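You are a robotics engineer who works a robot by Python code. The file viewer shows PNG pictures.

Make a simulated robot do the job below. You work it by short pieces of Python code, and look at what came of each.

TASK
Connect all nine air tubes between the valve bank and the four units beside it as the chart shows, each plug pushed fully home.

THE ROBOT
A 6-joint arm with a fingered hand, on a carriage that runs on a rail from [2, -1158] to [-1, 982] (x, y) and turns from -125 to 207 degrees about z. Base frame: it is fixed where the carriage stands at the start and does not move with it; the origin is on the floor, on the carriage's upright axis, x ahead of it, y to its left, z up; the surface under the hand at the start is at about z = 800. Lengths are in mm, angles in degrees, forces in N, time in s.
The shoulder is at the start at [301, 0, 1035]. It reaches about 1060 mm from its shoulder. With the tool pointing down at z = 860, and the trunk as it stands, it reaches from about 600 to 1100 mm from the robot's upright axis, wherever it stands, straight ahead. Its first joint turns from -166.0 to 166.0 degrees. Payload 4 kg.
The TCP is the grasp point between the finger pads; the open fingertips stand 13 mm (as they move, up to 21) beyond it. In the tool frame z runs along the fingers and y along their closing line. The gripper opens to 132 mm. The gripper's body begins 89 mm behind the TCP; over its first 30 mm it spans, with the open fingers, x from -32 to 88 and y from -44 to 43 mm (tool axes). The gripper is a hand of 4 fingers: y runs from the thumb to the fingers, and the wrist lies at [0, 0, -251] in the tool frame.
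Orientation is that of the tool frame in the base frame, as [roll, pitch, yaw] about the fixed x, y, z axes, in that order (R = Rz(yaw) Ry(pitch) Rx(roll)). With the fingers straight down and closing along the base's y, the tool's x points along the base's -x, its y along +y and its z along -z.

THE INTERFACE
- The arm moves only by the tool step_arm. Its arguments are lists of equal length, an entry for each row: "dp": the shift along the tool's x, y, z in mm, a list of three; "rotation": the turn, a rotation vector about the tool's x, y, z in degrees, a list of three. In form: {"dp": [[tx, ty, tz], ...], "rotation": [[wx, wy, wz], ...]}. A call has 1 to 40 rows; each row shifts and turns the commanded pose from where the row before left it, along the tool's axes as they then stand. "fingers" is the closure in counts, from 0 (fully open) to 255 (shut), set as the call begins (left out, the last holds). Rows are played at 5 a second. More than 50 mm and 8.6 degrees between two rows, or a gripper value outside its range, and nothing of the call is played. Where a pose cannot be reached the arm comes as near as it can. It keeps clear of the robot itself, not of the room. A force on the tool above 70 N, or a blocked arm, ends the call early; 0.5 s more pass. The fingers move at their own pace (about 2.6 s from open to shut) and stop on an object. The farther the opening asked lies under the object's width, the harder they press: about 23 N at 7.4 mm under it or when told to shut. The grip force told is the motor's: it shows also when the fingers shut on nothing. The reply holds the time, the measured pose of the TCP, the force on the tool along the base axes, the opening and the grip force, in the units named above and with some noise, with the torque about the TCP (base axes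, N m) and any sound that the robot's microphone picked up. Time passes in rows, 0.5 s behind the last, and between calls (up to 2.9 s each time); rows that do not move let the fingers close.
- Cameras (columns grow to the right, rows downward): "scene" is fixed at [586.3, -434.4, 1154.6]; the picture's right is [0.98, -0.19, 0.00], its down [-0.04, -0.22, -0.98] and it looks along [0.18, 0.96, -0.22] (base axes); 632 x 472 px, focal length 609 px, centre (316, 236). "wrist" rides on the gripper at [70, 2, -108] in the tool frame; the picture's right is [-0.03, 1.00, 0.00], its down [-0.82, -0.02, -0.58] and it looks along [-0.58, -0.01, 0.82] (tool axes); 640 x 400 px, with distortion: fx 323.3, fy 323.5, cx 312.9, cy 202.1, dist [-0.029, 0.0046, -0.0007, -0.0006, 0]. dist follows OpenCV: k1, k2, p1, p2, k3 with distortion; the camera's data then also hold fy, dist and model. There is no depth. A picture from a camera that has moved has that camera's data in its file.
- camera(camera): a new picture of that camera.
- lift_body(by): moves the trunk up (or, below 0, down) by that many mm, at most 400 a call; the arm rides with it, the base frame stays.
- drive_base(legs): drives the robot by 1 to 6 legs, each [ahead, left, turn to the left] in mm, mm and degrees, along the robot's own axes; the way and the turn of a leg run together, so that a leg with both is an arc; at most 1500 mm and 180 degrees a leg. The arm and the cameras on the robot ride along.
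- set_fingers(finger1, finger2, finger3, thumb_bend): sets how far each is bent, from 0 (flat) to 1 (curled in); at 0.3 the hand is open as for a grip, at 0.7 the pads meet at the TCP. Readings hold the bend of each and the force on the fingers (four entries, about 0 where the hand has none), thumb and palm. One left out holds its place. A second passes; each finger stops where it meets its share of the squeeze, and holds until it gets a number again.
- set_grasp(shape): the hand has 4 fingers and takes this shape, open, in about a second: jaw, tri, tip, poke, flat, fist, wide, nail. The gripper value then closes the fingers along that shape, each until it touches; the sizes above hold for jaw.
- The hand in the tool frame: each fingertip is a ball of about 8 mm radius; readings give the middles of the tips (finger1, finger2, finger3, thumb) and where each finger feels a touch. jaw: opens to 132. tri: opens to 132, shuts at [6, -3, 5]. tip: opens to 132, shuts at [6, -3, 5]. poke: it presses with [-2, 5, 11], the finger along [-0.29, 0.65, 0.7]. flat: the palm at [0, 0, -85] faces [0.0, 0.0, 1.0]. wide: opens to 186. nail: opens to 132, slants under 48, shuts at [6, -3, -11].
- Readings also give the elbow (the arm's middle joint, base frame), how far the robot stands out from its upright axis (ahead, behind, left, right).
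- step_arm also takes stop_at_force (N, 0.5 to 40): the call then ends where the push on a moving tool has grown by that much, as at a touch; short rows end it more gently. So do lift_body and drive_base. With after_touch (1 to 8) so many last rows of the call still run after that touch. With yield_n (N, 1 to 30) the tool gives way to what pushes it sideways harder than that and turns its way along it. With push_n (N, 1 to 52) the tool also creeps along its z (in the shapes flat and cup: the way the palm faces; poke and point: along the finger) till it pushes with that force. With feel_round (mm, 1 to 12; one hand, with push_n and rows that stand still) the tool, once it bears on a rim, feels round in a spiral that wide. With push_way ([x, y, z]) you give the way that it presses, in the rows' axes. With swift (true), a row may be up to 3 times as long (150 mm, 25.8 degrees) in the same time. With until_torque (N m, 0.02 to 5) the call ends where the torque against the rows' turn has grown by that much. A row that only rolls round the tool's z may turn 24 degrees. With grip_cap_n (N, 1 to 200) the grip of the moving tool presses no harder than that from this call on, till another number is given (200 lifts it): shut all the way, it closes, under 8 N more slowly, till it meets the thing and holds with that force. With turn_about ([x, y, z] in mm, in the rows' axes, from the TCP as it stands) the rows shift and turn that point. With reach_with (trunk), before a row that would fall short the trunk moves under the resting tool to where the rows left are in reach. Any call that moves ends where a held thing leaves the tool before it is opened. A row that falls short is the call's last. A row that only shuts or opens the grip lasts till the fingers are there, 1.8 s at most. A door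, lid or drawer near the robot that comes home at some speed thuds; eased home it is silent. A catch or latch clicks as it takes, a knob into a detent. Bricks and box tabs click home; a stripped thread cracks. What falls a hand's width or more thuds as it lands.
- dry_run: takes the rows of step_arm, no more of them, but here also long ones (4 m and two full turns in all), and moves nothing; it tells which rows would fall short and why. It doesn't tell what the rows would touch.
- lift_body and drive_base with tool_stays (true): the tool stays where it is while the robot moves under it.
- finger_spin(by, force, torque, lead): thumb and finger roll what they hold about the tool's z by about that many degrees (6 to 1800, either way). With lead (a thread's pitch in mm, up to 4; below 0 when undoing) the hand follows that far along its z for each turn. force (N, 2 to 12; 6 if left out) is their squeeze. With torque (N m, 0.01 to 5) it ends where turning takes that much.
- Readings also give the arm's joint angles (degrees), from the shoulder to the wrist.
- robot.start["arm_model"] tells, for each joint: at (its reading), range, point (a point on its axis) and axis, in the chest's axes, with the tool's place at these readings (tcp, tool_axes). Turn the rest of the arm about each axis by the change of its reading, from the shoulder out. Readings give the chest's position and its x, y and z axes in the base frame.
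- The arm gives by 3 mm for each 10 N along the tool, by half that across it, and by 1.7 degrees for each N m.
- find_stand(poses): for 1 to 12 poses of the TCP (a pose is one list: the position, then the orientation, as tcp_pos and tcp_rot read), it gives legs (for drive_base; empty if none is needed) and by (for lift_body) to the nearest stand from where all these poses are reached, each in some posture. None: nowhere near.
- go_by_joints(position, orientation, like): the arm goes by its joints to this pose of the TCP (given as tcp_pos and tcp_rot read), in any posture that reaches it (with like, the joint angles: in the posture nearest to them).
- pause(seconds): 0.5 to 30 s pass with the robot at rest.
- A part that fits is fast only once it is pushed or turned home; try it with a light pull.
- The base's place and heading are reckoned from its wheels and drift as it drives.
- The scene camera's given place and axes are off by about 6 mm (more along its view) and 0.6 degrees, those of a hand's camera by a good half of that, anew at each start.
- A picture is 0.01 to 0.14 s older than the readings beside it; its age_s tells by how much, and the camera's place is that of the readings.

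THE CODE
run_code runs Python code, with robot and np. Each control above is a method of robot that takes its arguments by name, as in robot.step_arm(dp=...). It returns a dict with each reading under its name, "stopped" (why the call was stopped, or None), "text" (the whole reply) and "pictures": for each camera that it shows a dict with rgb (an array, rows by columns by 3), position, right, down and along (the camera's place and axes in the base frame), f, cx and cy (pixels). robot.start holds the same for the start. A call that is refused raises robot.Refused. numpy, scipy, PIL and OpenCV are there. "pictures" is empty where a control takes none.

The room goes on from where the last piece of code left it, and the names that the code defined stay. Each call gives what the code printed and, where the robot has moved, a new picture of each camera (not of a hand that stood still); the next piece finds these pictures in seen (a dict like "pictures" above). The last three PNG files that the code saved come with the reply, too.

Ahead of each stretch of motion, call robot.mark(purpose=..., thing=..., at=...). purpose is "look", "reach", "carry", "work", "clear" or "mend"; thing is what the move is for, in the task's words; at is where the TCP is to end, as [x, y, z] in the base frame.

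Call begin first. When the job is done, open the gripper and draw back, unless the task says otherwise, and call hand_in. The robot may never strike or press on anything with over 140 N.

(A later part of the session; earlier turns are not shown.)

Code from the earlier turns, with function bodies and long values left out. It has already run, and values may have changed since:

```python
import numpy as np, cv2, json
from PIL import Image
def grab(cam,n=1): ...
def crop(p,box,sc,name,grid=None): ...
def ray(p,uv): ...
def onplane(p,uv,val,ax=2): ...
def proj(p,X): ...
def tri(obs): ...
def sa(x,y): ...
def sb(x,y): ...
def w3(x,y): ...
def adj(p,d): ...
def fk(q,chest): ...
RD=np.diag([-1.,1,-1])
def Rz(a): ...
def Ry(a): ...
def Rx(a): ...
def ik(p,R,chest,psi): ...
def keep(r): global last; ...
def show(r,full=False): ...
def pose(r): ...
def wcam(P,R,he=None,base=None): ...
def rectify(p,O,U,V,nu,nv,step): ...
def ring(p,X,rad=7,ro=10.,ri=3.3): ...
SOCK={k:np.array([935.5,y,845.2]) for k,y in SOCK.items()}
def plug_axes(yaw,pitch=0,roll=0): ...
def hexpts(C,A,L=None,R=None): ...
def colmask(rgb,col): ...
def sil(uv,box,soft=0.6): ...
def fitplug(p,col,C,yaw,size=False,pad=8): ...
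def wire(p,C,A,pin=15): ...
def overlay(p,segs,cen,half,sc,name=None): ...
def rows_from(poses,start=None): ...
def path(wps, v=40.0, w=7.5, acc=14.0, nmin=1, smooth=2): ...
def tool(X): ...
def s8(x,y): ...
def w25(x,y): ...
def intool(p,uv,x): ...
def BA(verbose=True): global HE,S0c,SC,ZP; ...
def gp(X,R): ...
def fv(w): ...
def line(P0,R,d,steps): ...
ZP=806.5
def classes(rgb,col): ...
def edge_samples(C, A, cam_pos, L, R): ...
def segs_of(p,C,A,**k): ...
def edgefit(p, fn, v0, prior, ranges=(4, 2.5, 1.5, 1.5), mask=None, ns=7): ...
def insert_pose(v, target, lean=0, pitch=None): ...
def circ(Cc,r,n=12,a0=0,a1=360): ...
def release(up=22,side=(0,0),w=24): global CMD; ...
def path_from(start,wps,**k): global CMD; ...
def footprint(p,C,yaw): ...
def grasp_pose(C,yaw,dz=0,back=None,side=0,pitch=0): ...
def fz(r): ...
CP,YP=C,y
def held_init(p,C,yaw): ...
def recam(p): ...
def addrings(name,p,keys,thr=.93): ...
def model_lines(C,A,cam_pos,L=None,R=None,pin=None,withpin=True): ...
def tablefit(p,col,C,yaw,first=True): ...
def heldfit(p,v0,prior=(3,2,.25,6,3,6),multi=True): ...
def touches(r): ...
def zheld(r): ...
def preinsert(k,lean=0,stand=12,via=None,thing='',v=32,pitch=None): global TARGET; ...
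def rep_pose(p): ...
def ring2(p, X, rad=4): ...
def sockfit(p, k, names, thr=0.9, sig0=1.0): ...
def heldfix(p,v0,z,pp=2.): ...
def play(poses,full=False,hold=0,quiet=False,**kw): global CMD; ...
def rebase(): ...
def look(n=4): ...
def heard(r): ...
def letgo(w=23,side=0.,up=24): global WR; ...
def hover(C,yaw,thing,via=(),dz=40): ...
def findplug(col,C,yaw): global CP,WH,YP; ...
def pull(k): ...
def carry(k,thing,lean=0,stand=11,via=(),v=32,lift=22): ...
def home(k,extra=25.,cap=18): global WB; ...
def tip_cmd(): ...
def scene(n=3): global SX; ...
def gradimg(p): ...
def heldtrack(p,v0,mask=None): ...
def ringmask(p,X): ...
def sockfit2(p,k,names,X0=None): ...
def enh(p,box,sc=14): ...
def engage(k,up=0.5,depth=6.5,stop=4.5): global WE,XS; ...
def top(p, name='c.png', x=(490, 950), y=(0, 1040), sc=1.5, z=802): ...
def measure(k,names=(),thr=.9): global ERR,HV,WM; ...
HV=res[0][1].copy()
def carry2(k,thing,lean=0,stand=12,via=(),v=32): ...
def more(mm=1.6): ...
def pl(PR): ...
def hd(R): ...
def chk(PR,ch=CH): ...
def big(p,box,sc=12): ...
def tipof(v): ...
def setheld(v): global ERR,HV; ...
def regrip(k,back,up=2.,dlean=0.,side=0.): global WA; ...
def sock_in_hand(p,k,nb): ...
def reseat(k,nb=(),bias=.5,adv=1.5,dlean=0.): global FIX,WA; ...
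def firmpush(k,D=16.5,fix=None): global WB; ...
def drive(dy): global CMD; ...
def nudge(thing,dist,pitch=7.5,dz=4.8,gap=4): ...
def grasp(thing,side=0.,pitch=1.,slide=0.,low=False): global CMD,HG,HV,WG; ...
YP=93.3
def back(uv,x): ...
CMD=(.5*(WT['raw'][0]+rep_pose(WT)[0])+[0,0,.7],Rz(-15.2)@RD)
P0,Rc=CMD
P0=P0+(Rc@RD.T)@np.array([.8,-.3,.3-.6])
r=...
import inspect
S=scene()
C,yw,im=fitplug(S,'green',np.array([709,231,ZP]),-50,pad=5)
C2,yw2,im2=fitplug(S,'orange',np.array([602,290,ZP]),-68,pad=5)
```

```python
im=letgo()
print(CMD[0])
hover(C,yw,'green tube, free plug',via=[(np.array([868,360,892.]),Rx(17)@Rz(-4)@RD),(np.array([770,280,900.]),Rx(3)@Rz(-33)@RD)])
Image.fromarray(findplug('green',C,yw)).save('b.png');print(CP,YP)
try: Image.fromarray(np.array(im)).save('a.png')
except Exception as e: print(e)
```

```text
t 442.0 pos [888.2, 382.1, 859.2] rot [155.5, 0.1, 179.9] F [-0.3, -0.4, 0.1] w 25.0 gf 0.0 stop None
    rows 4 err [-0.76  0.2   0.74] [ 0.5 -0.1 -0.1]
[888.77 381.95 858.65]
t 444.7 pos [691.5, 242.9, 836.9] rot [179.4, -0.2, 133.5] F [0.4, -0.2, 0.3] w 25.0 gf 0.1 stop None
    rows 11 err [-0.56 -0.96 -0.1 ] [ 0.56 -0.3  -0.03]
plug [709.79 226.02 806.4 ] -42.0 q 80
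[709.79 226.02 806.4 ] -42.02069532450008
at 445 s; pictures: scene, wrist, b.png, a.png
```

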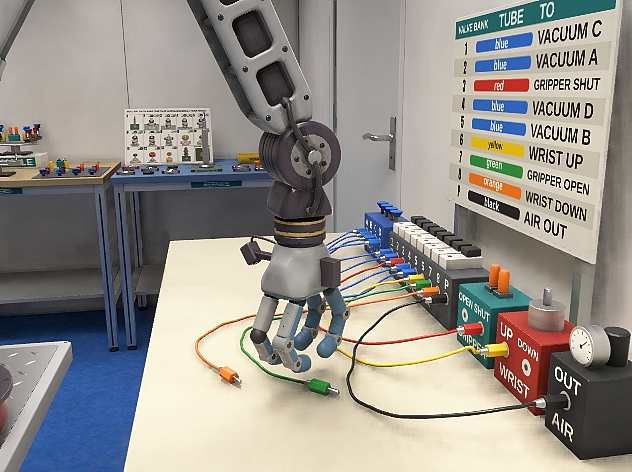

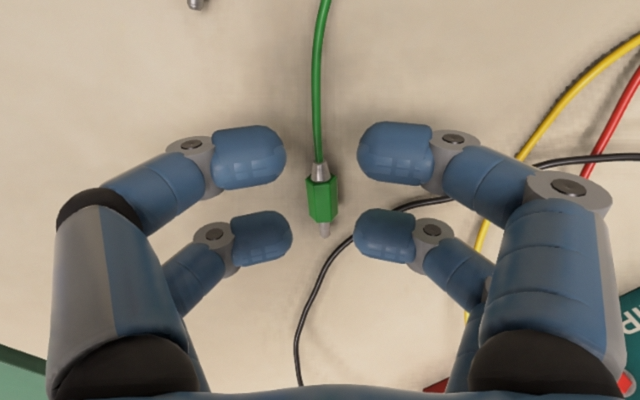

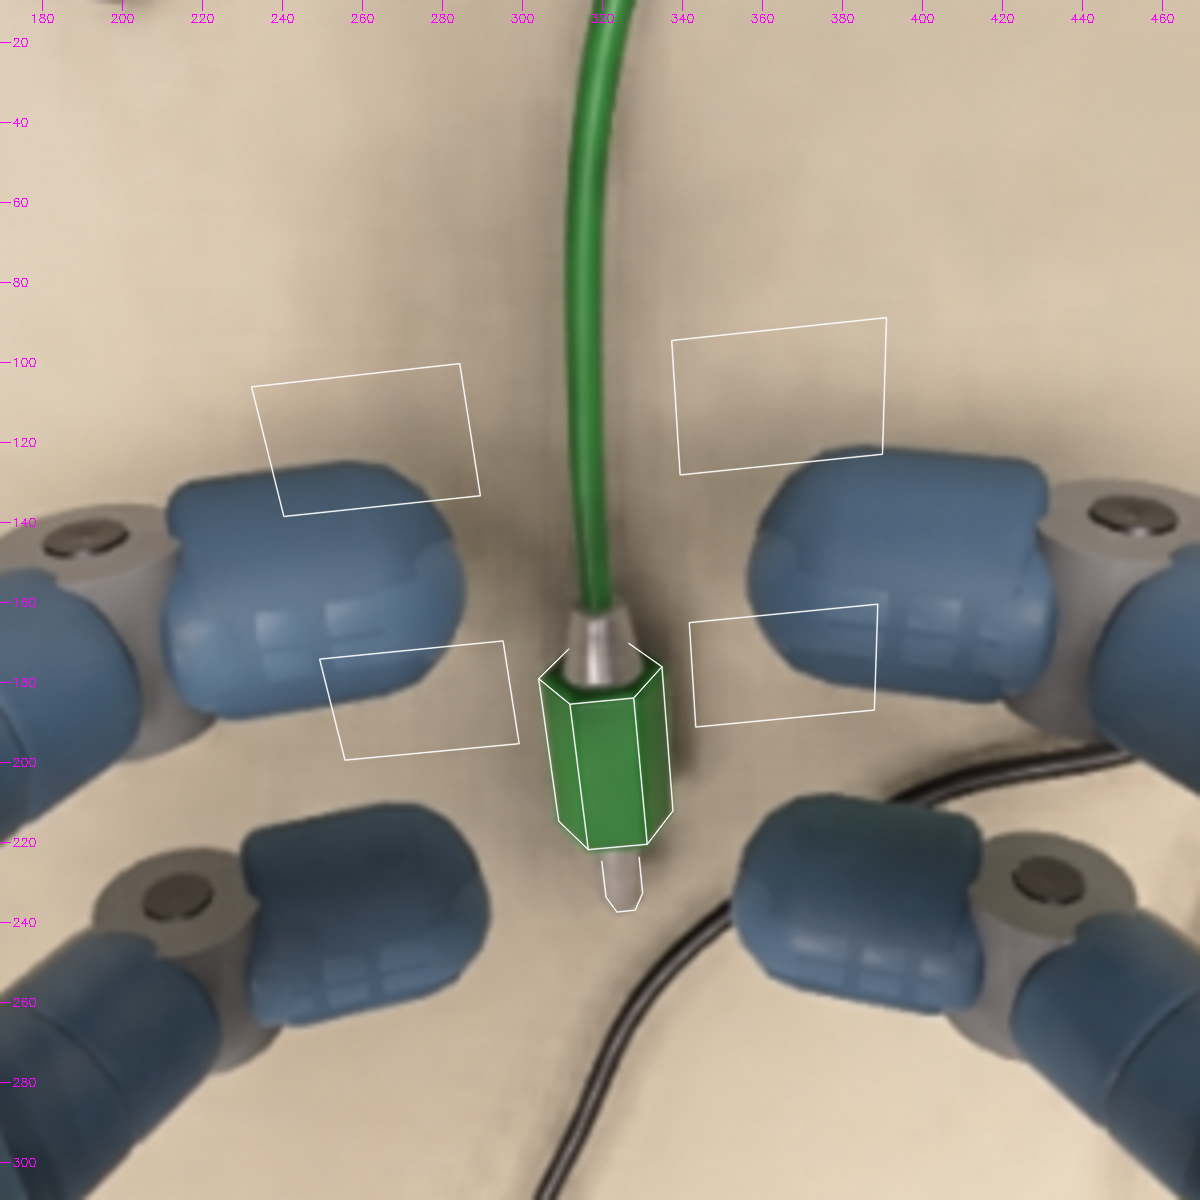

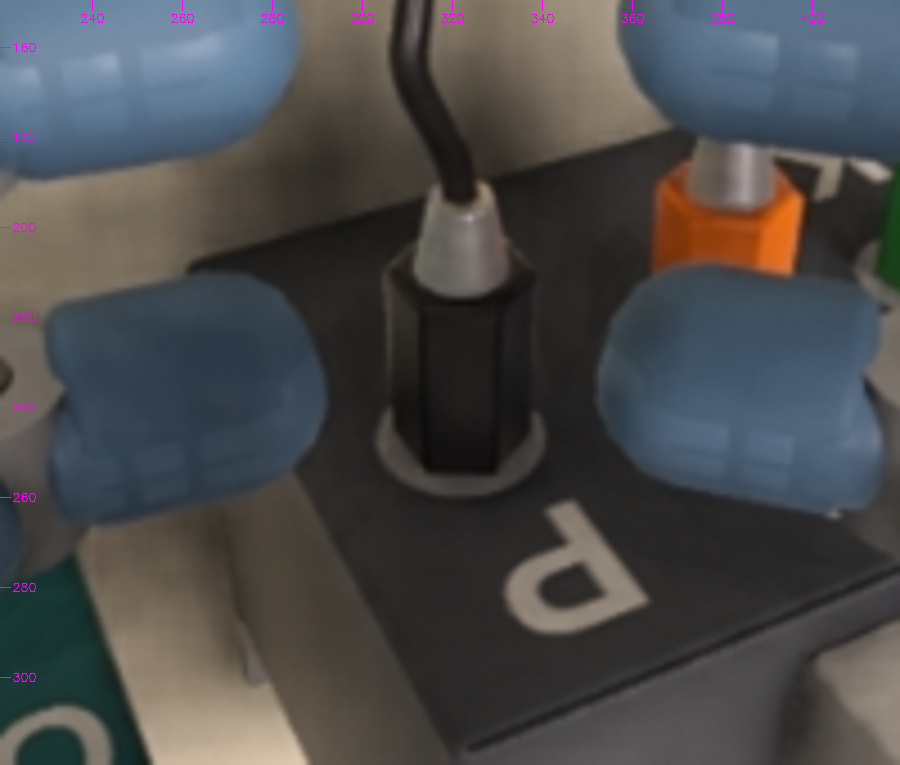

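```python
ok=grasp('green tube, free plug',pitch=1.5);print(ok,last['finger forces'])
```

```text
t 446.8 pos [692.2, 241.6, 797.1] rot [179.6, -1.8, 137.7] F [0.2, -0.2, 4.2] w 24.0 gf 0.1 stop None
    ['mean force: [-0.59, 0.53, 3.57]', 'touch: [-, [-23.2, 14.9, -2.3], [-21.9, -15.4, -3.6], -]']
    rows 8 err [ 0.25 -0.29  0.32] [ 0.5  -0.05 -0.29]
t 449.2 pos [692.2, 241.6, 796.6] rot [179.7, -2.0, 137.8] F [0.4, 0.3, 3.2] w 4.9 gf 5.2 stop None
    ['mean force: [0.17, -0.22, 1.67]', 'touch: [-, [-18.6, 10.0, -10.1], [-17.1, -8.6, -10.6], [17.7, -9.5, -3.8]]']
   bend [0.75, 0.72, 0.72, 0.61] ff [0.1, 4.5, 4.8, 0.0, 0.5, 0.0] tips [[17.8, 5.7, -11.8], [-17.7, 14.4, -11.5], [-17.8, -13.8, -11.0], [17.1, -9.2, -11.3]] q [-12.1, 28.7, 0.0, 131.3, 4.9, 20.9, -40.5] M [-0.01, -0.01, 0.02]
    rows 6 err [ 0.25 -0.29 -0.18] [ 0.56  0.17 -0.19]
held [23.14  0.1  10.21  1.31  2.39  0.74] 78 touch 10.35 0.7000000000000002
True [0.1, 4.5, 4.8, 0.0, 0.5, 0.0]
at 449 s; pictures: scene, wrist, b.png
```

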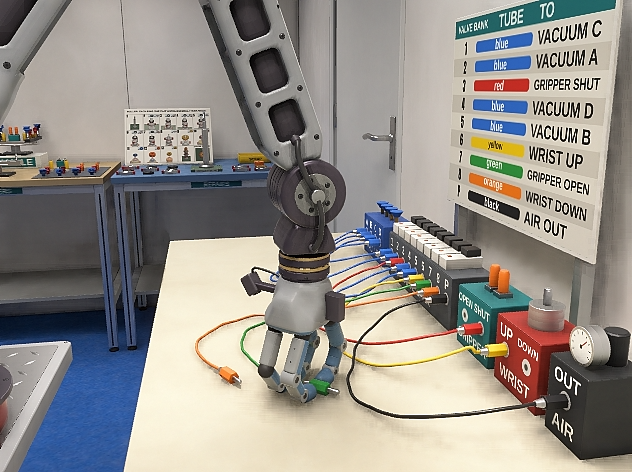

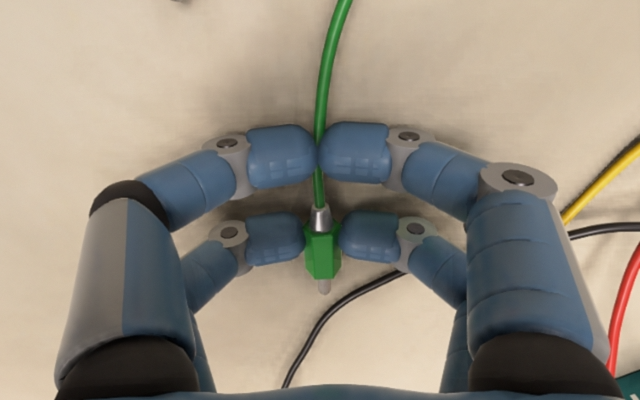

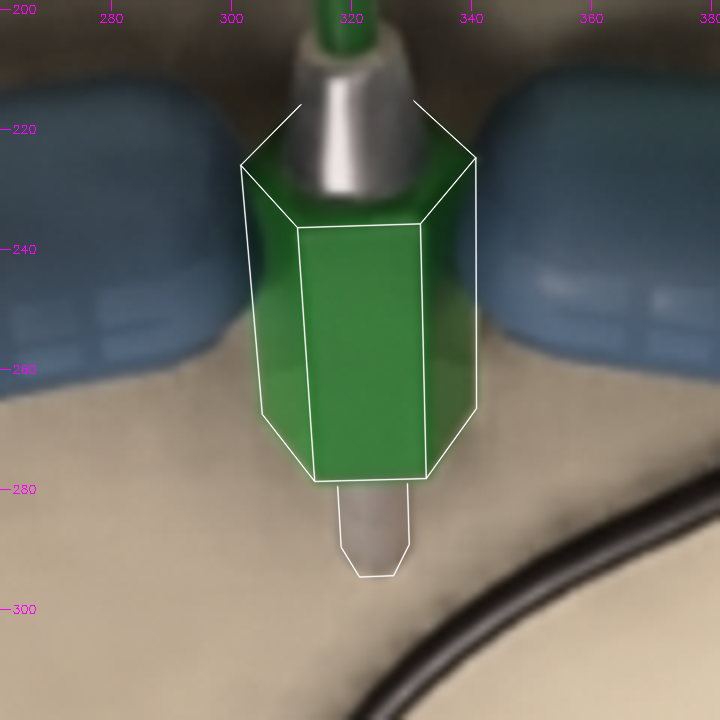

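```python
carry('OPEN','green tube to GRIPPER OPEN',lean=-6,stand=15,v=33,via=lambda Pt,Rt:[(np.array([712,250,862.]),Rz(-33)@RD),(np.array([785,292,884.]),Rx(-3)@Rz(-10)@RD),(Pt+[-40,-2,32],Rt)])
measure('OPEN',[])
bx=(298,215,346,305)
Image.fromarray(np.hstack([big(WG,bx),big(WM,bx)])).save('b.png')
```

```text
t 452.1 pos [865.8, 317.3, 836.3] rot [-174.6, -2.1, 178.2] F [0.5, 0.2, -0.2] w 4.8 gf 5.2 stop None
    ['touch: [-, [-19.3, 8.3, -9.6], [-18.0, -8.0, -11.1], -]']
    rows 12 err [-1.17  0.42 -0.73] [ 0.65 -0.16 -0.27]
held [23.15  0.12  9.99  1.33  2.46 -1.62] q 84 touch z 10.3 | tip [917.86 317.23 845.56] axis yaw/pitch [-0.2  0.2] | socket [934.38 317.09 846.67] [('OPEN', 0.97)] d [ 0.45 -0.29  0.62] [ 0.42 -0.04 -0.22  0.    9.78]
to go [16.52 -0.14  1.11]
at 452 s; pictures: scene, wrist, a.png, b.png
```

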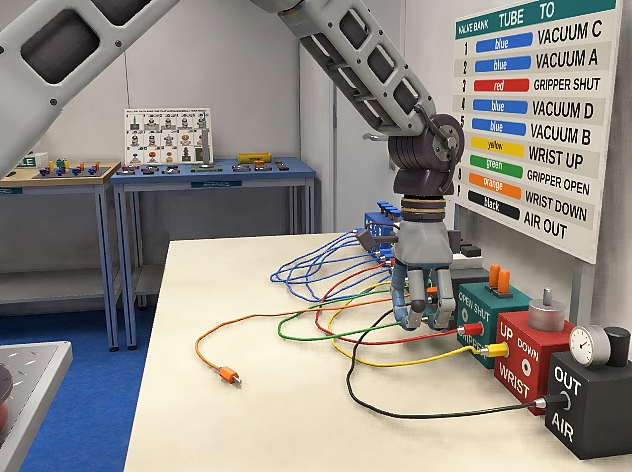

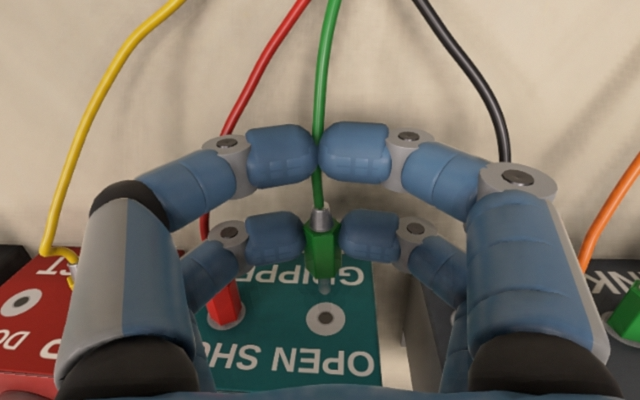

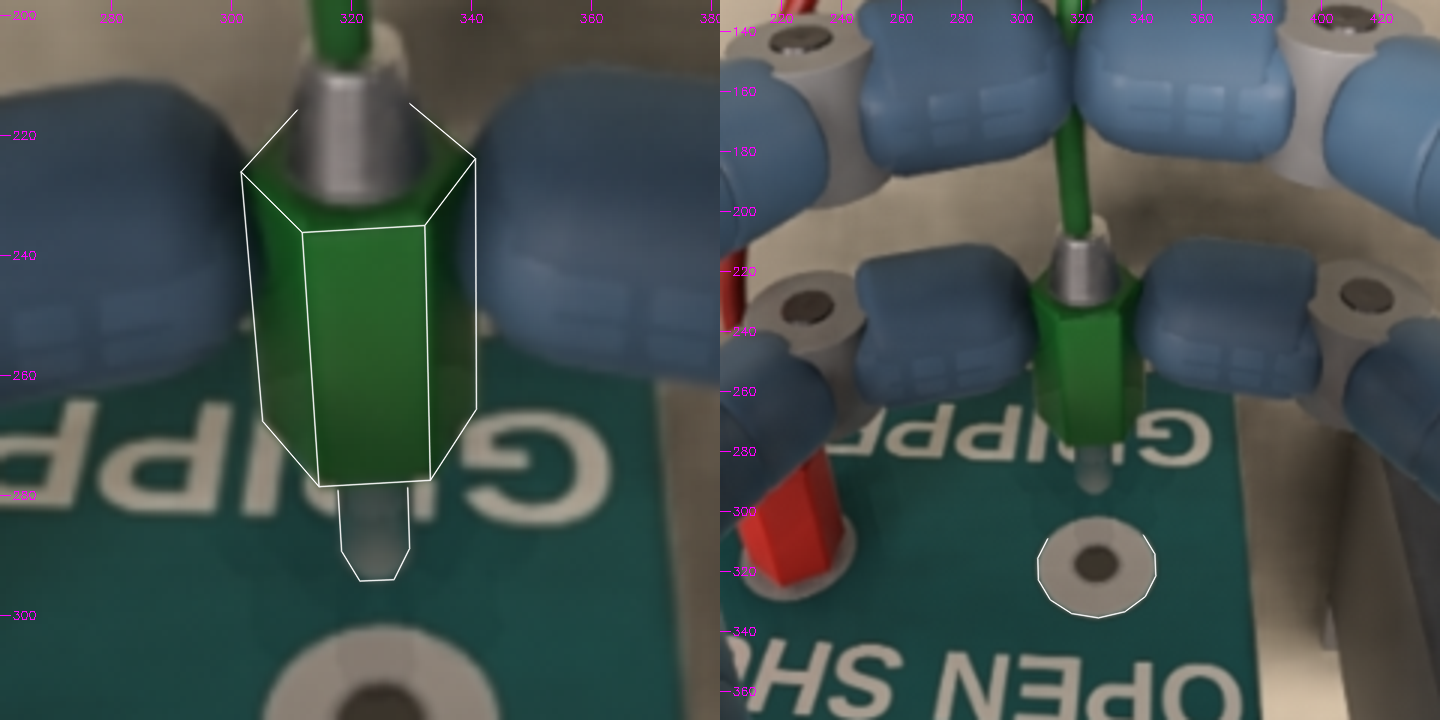

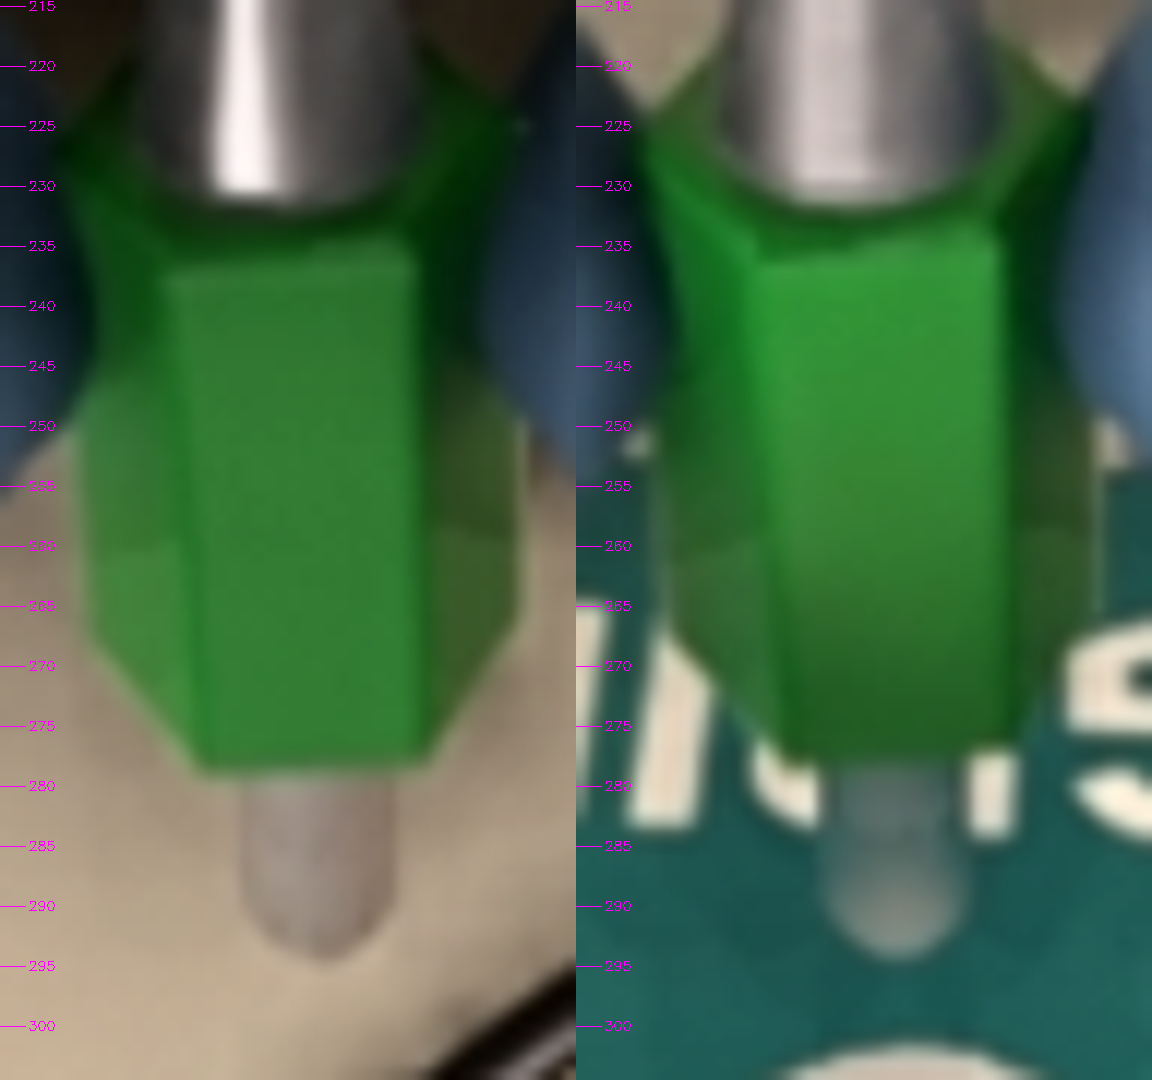

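```python
d=engage('OPEN',up=.35,depth=8.3,stop=6)
```

```text
t 454.7 pos [889.8, 316.3, 837.8] rot [-174.6, -2.0, 178.3] F [-3.0, 0.4, 0.3] w 5.1 gf 4.7 stop None
    ['touch: [-, [-18.9, 8.7, -9.5], [-18.1, -7.1, -10.8], -]']
   bend [0.75, 0.72, 0.72, 0.61] ff [0.1, 3.5, 3.6, 0.1, 0.1, 0.1] tips [[17.8, 5.7, -11.8], [-18.4, 14.1, -11.2], [-17.8, -13.8, -11.0], [17.1, -9.2, -11.3]] q [-17.6, 44.0, 0.0, 88.4, -5.7, 51.4, -67.3] M [0.01, -0.05, -0.02]
    rows 12 err [-1.69 -0.59 -0.51] [ 0.65 -0.25 -0.17]
depth 7.0
at 455 s; pictures: scene, wrist, a.png
```

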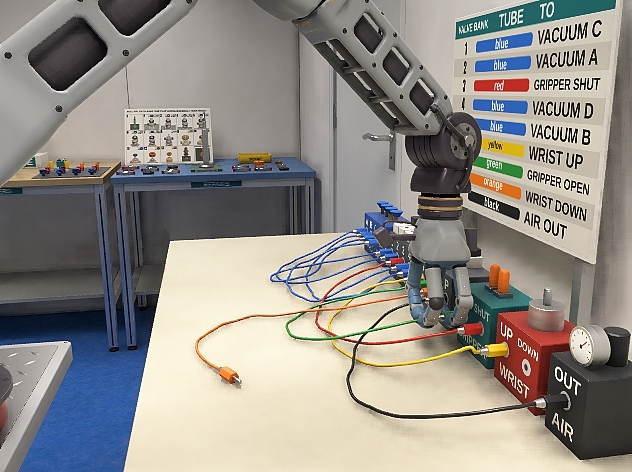

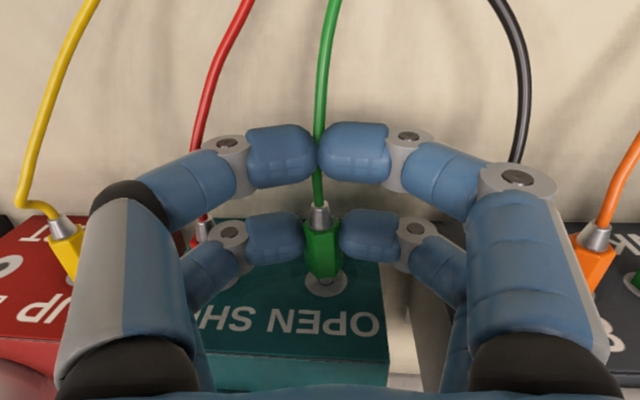

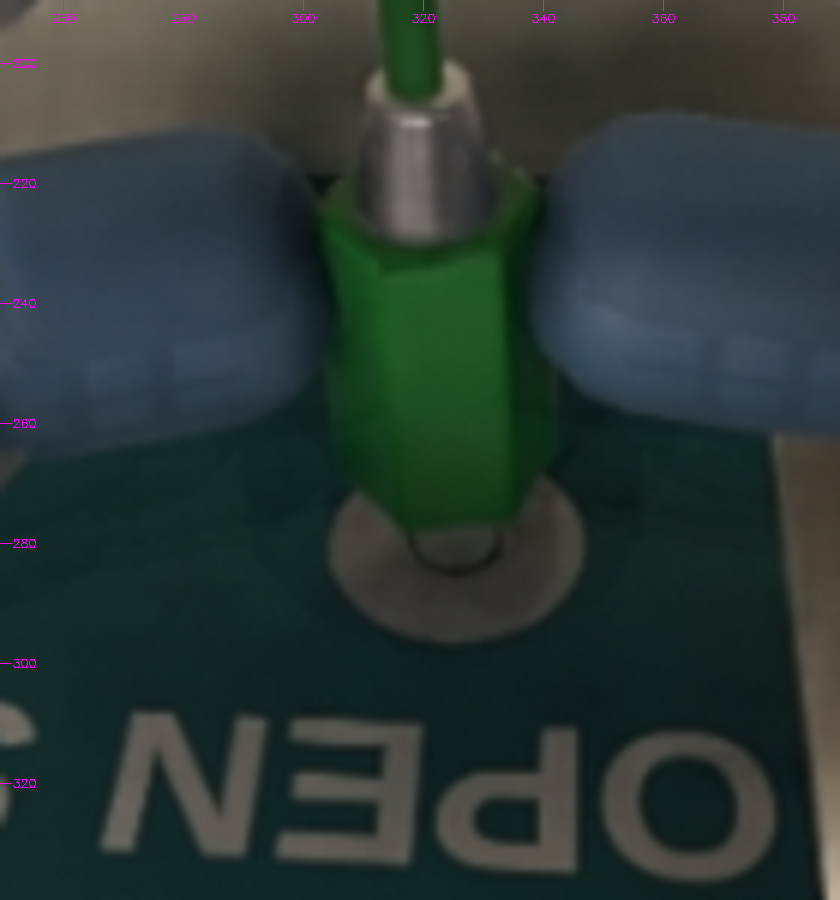

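```python
reseat('OPEN',nb=[],adv=1.5,bias=.4)
```

```text
t 455.6 pos [891.5, 316.9, 836.6] rot [-174.4, 0.0, 179.8] F [0.0, 0.9, 1.5] w 18.5 gf 0.1 stop None
    ['touch: [-, -, [-18.6, -44.2, -11.2], -]']
    rows 2 err [ 0.7   0.74 -0.02] [ 0.4 -0.  -0.2]
socket in hand [43.13  0.05  9.31] [42.57  0.45  9.78] 37
fix [-0.87 -0.05 -0.79]
at 456 s; pictures: scene, wrist, b.png
```

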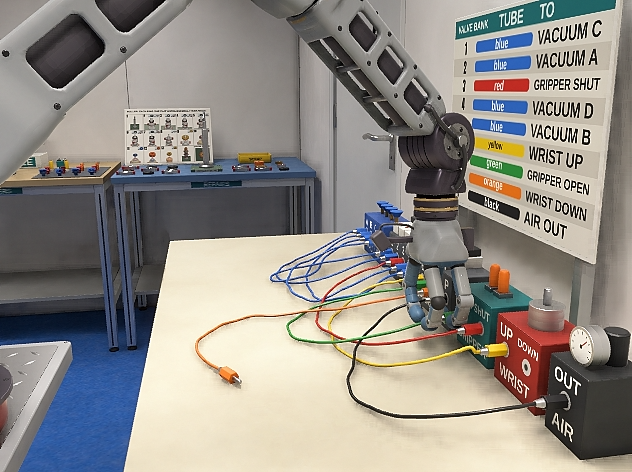

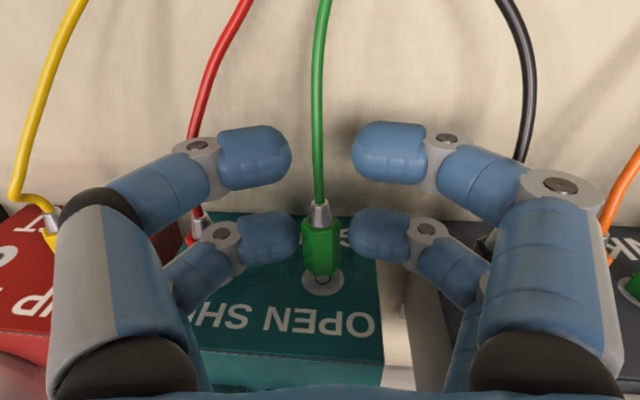

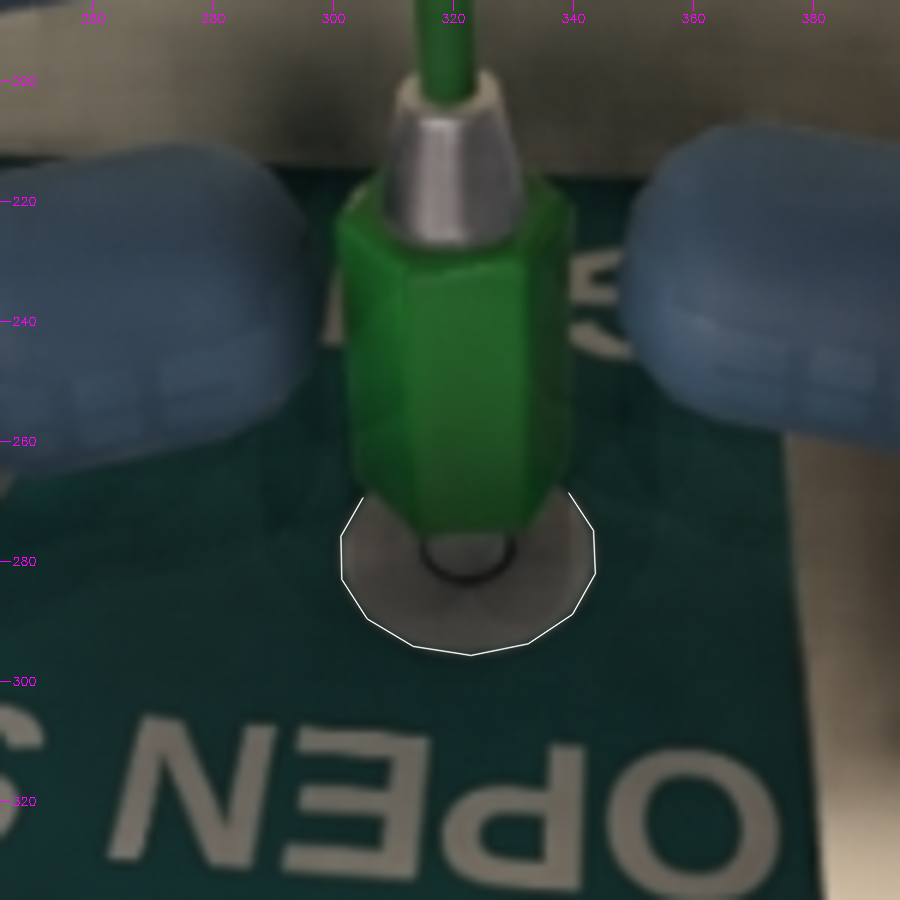

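```python
ok=firmpush('OPEN',D=15.5,fix=[-.8,0,-.8]);print('snap',ok)
if ok: print('pull',pull('OPEN'))
```

```text
t 456.4 pos [889.4, 315.5, 834.9] rot [-174.4, -0.1, 179.7] F [0.5, 0.8, 0.0] w 9.5 gf 0.0 stop None
    ['touch: [-, [-19.4, 8.0, -7.7], [-18.4, -7.4, -9.6], -]']
   bend [0.73, 0.71, 0.71, 0.59] ff [0.0, 0.9, 1.3, 0.0, 0.1, 0.1] tips [[18.0, 11.4, -11.1], [-17.9, 15.3, -10.9], [-18.2, -14.5, -10.9], [17.5, -11.0, -11.9]] q [-18.0, 43.2, 0.0, 90.5, -7.3, 48.3, -67.0] M [0.0, 0.03, 0.0]
    rows 1 err [-0.6  -0.58 -0.93] [ 0.4  0.1 -0.3]
t 458.4 pos [901.0, 315.4, 833.7] rot [-174.2, -0.1, 179.7] F [-11.0, -0.3, -0.3] w 0.1 gf 18.0 stop None
    ['touch: [-, [-17.9, 8.0, -10.6], [-18.1, -5.9, -13.6], -]', 'heard: snap']
   bend [0.75, 0.72, 0.74, 0.62] ff [0.0, 15.2, 14.8, 0.0, 0.0, 0.1] tips [[17.9, 6.0, -8.3], [-17.9, 13.5, -10.9], [-17.6, -11.4, -13.9], [18.0, -7.1, -9.1]] q [-17.6, 44.6, 0.0, 87.9, -7.2, 49.7, -67.6] M [0.03, -0.13, -0.02]
    rows 8 err [-4.5  -0.68 -2.13] [ 0.2  0.1 -0.3]
snap True
t 459.3 pos [900.0, 314.9, 835.2] rot [-174.3, 0.0, 179.7] F [4.3, -0.3, -0.5] w 0.1 gf 17.6 stop None
    ['mean force: [4.18, -0.32, -0.53]', 'touch: [-, [-19.6, 8.0, -10.9], [-17.7, -6.4, -14.4], -]']
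    rows 4 err [ 1.58 -1.18 -0.63] [ 0.3 -0.  -0.3]
pull 4.3
at 459 s; pictures: scene, wrist, a.png
```

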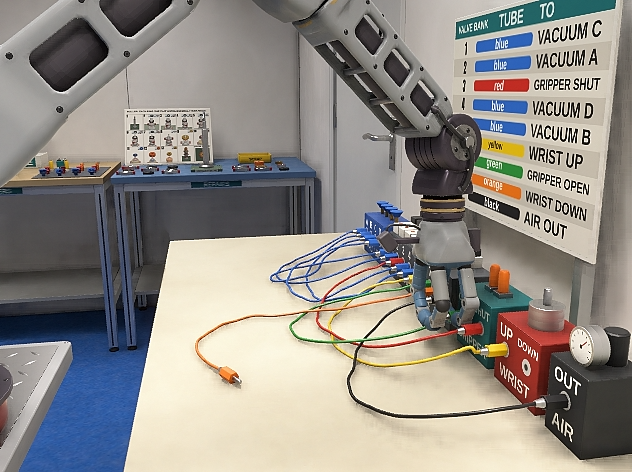

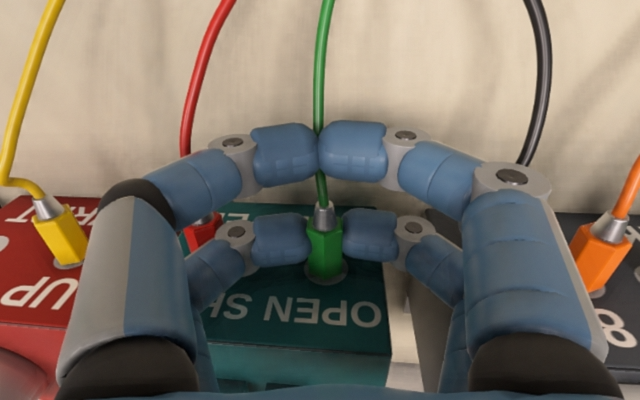

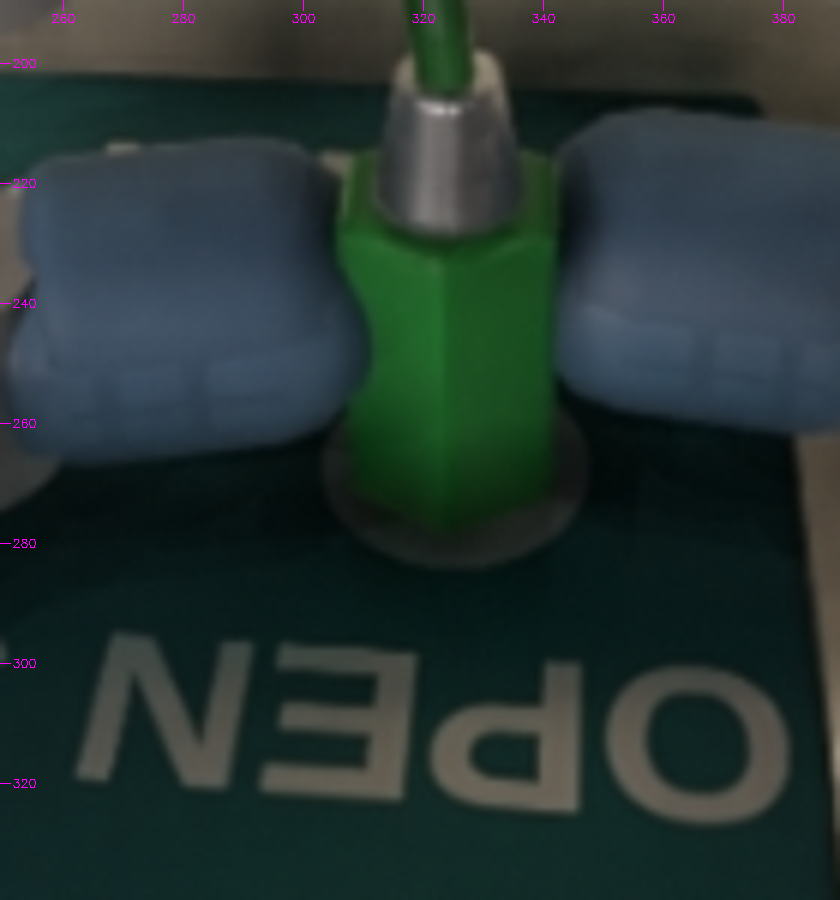

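```python
S=scene();C,yw,_=fitplug(S,'orange',np.array([602,280,ZP]),-63,pad=5);print(C,yw)
print(chk(grasp_pose(C,yw,dz=40)),chk(grasp_pose(C,yw)))
im=letgo(w=21,side=1.)
hover(C,yw,'orange tube, free plug',via=[(np.array([860,320,890.]),Rx(-4)@Rz(-5)@RD),(np.array([680,305,895.]),Rz(-48)@RD)])
Image.fromarray(findplug('orange',C,yw)).save('b.png');print(CP,YP)
Image.fromarray(np.array(im)).save('a.png')
```

```text
[602.09 279.48 806.4 ] -62.74394195680373
([31.0, 18.0, -0.0, 141.0, -0.0, 21.0, -58.0], np.float64(0.0)) ([31.0, 25.0, 0.0, 142.0, -0.0, 14.0, -58.0], np.float64(0.0))
t 460.5 pos [891.6, 319.9, 859.6] rot [-174.3, 0.0, 179.8] F [0.9, -0.1, -0.3] w 21.3 gf 0.0 stop None
    rows 4 err [ 0.18  0.32 -0.1 ] [ 0.3 -0.  -0.2]
t 463.3 pos [590.8, 301.6, 836.7] rot [179.7, -0.4, 117.3] F [0.3, -0.4, 0.5] w 21.3 gf 0.1 stop None
    rows 12 err [-0.35  1.21 -0.3 ] [ 0.49 -0.08  0.04]
plug [603.07 280.24 806.4 ] -60.6 q 89
[603.07 280.24 806.4 ] -60.58256124605187
at 463 s; pictures: scene, wrist, b.png, a.png
```

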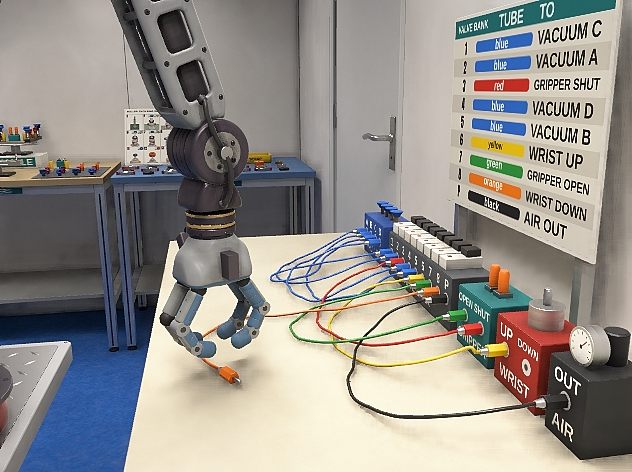

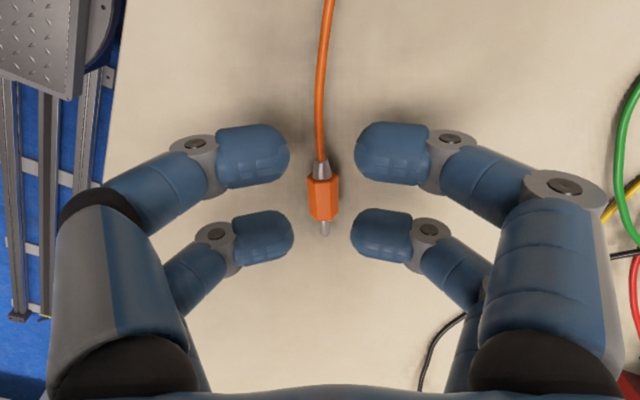

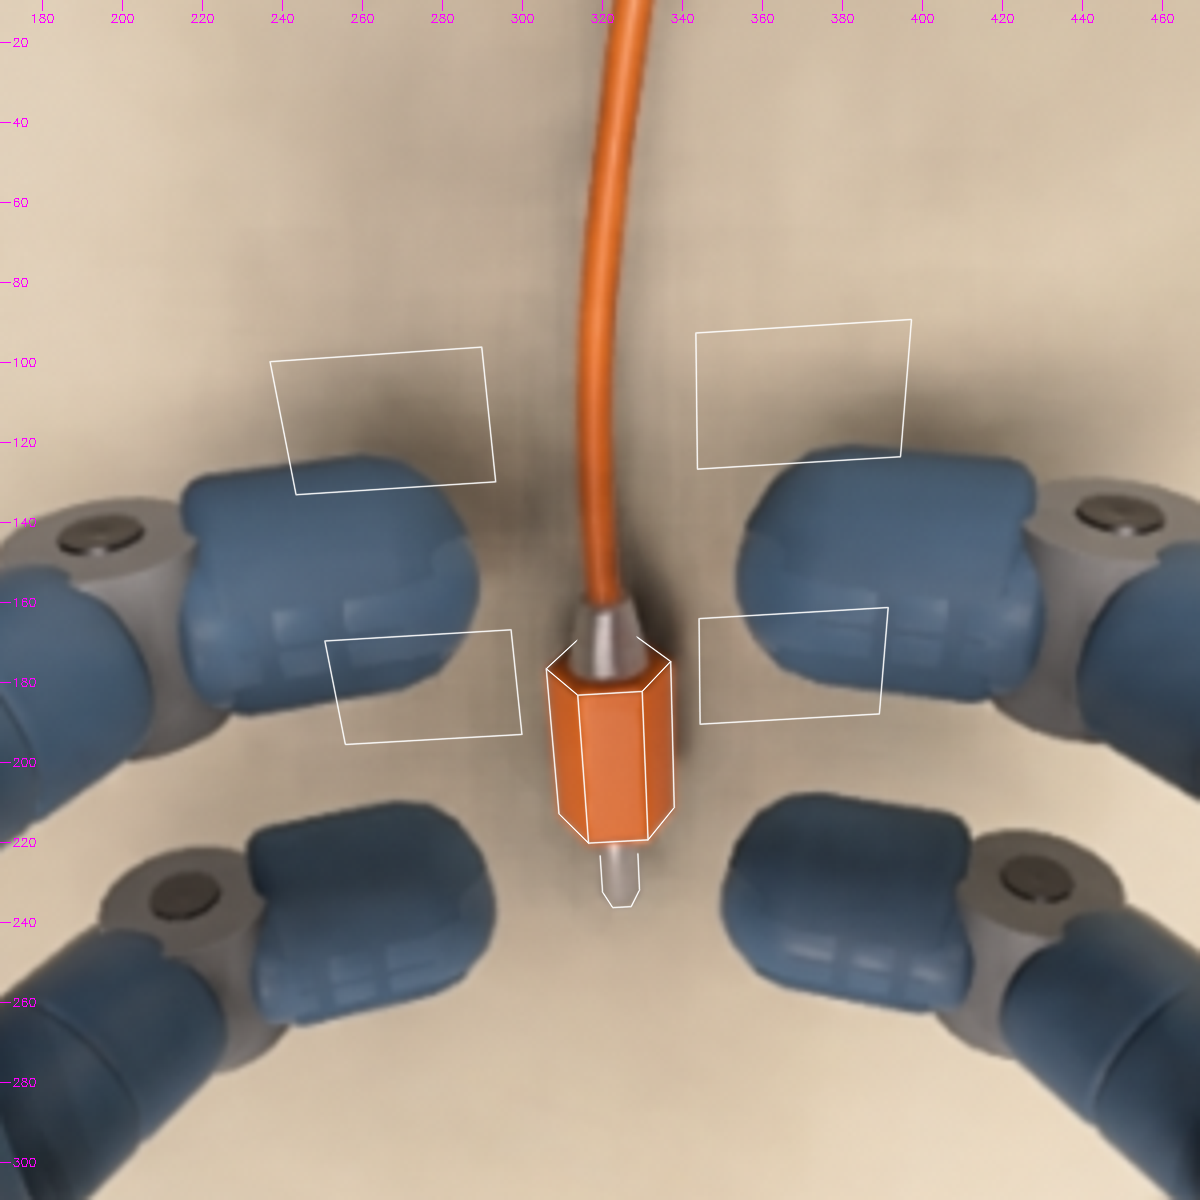

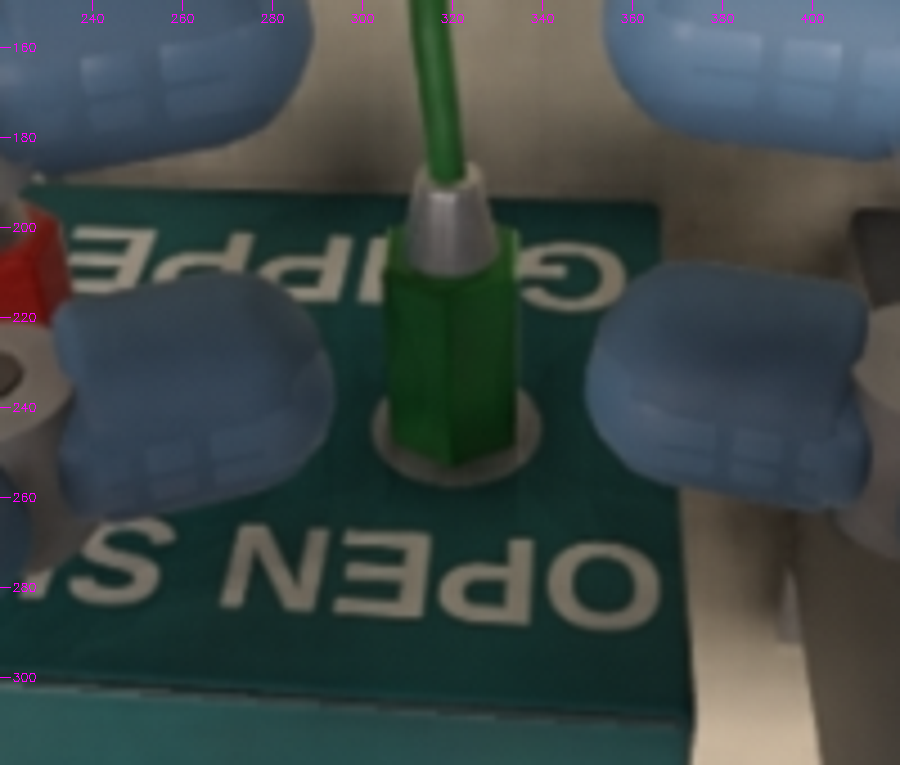

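```python
ok=grasp('orange tube, free plug',pitch=1.5);print(ok,last['finger forces'])
```

```text
t 465.4 pos [591.0, 301.1, 797.3] rot [179.6, -1.4, 119.0] F [0.2, 0.4, 4.9] w 22.0 gf 0.0 stop None
    ['mean force: [-0.36, 0.35, 1.86]', 'touch: [-, [-22.1, 15.1, -3.1], [-22.4, -14.7, -2.6], -]']
    rows 8 err [-0.21  0.14  0.52] [ 0.11 -0.4  -0.43]
t 468.0 pos [591.0, 301.0, 796.8] rot [179.8, -1.6, 119.0] F [-0.3, 0.2, 4.2] w 4.3 gf 4.9 stop None
    ['mean force: [0.27, 0.24, 2.56]', 'touch: [[17.7, 6.0, -2.6], [-18.9, 7.6, -9.8], [-18.0, -9.4, -8.9], [16.8, -8.9, -2.9]]']
   bend [0.75, 0.72, 0.72, 0.6] ff [0.1, 3.9, 4.8, 0.0, 0.8, 0.1] tips [[17.3, 5.6, -10.0], [-18.0, 13.7, -10.7], [-18.6, -14.1, -10.8], [17.7, -9.0, -9.7]] q [-26.1, 23.7, 0.0, 144.0, 7.6, 12.3, -10.6] M [-0.02, 0.03, 0.0]
    rows 6 err [-0.21  0.04  0.02] [ 0.18 -0.13 -0.42]
held [22.58 -0.21 10.19  3.11  2.47 -3.81] 72 touch 9.350000000000001 -0.9000000000000004
True [0.1, 3.9, 4.8, 0.0, 0.8, 0.1]
at 468 s; pictures: scene, wrist, b.png
```

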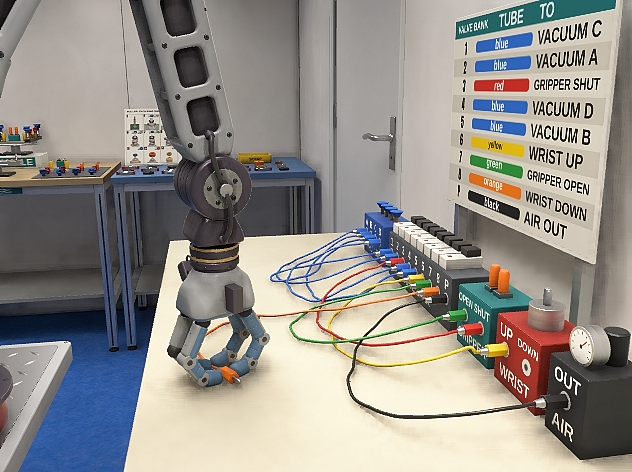

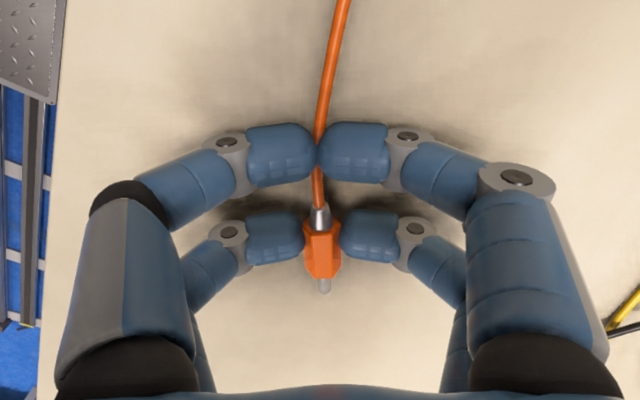

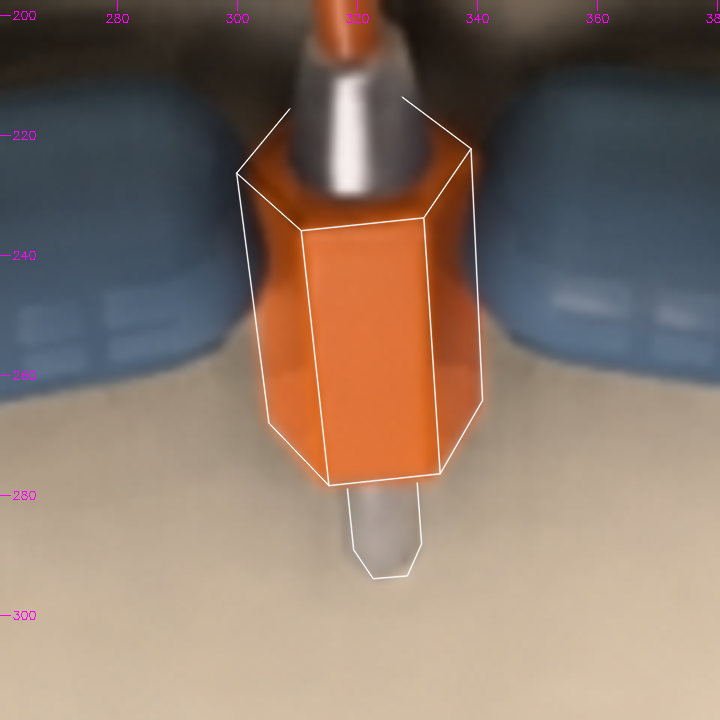

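```python
def showheld(p,v):
    P,R=p['PR'];Q=R@RD.T
    return overlay(p,segs_of(p,P+Q@np.array(v[:3]),Q@plug_axes(*v[3:])),(322,255),50,9)
Image.fromarray(np.hstack([showheld(WG,[22.9,0.15,10.2,1.4,2.3,0]),showheld(WG,HV)])).save('a.png')
Image.fromarray(big(WG,bx)).save('b.png')
```

```text
at 468 s; pictures: a.png, b.png
```

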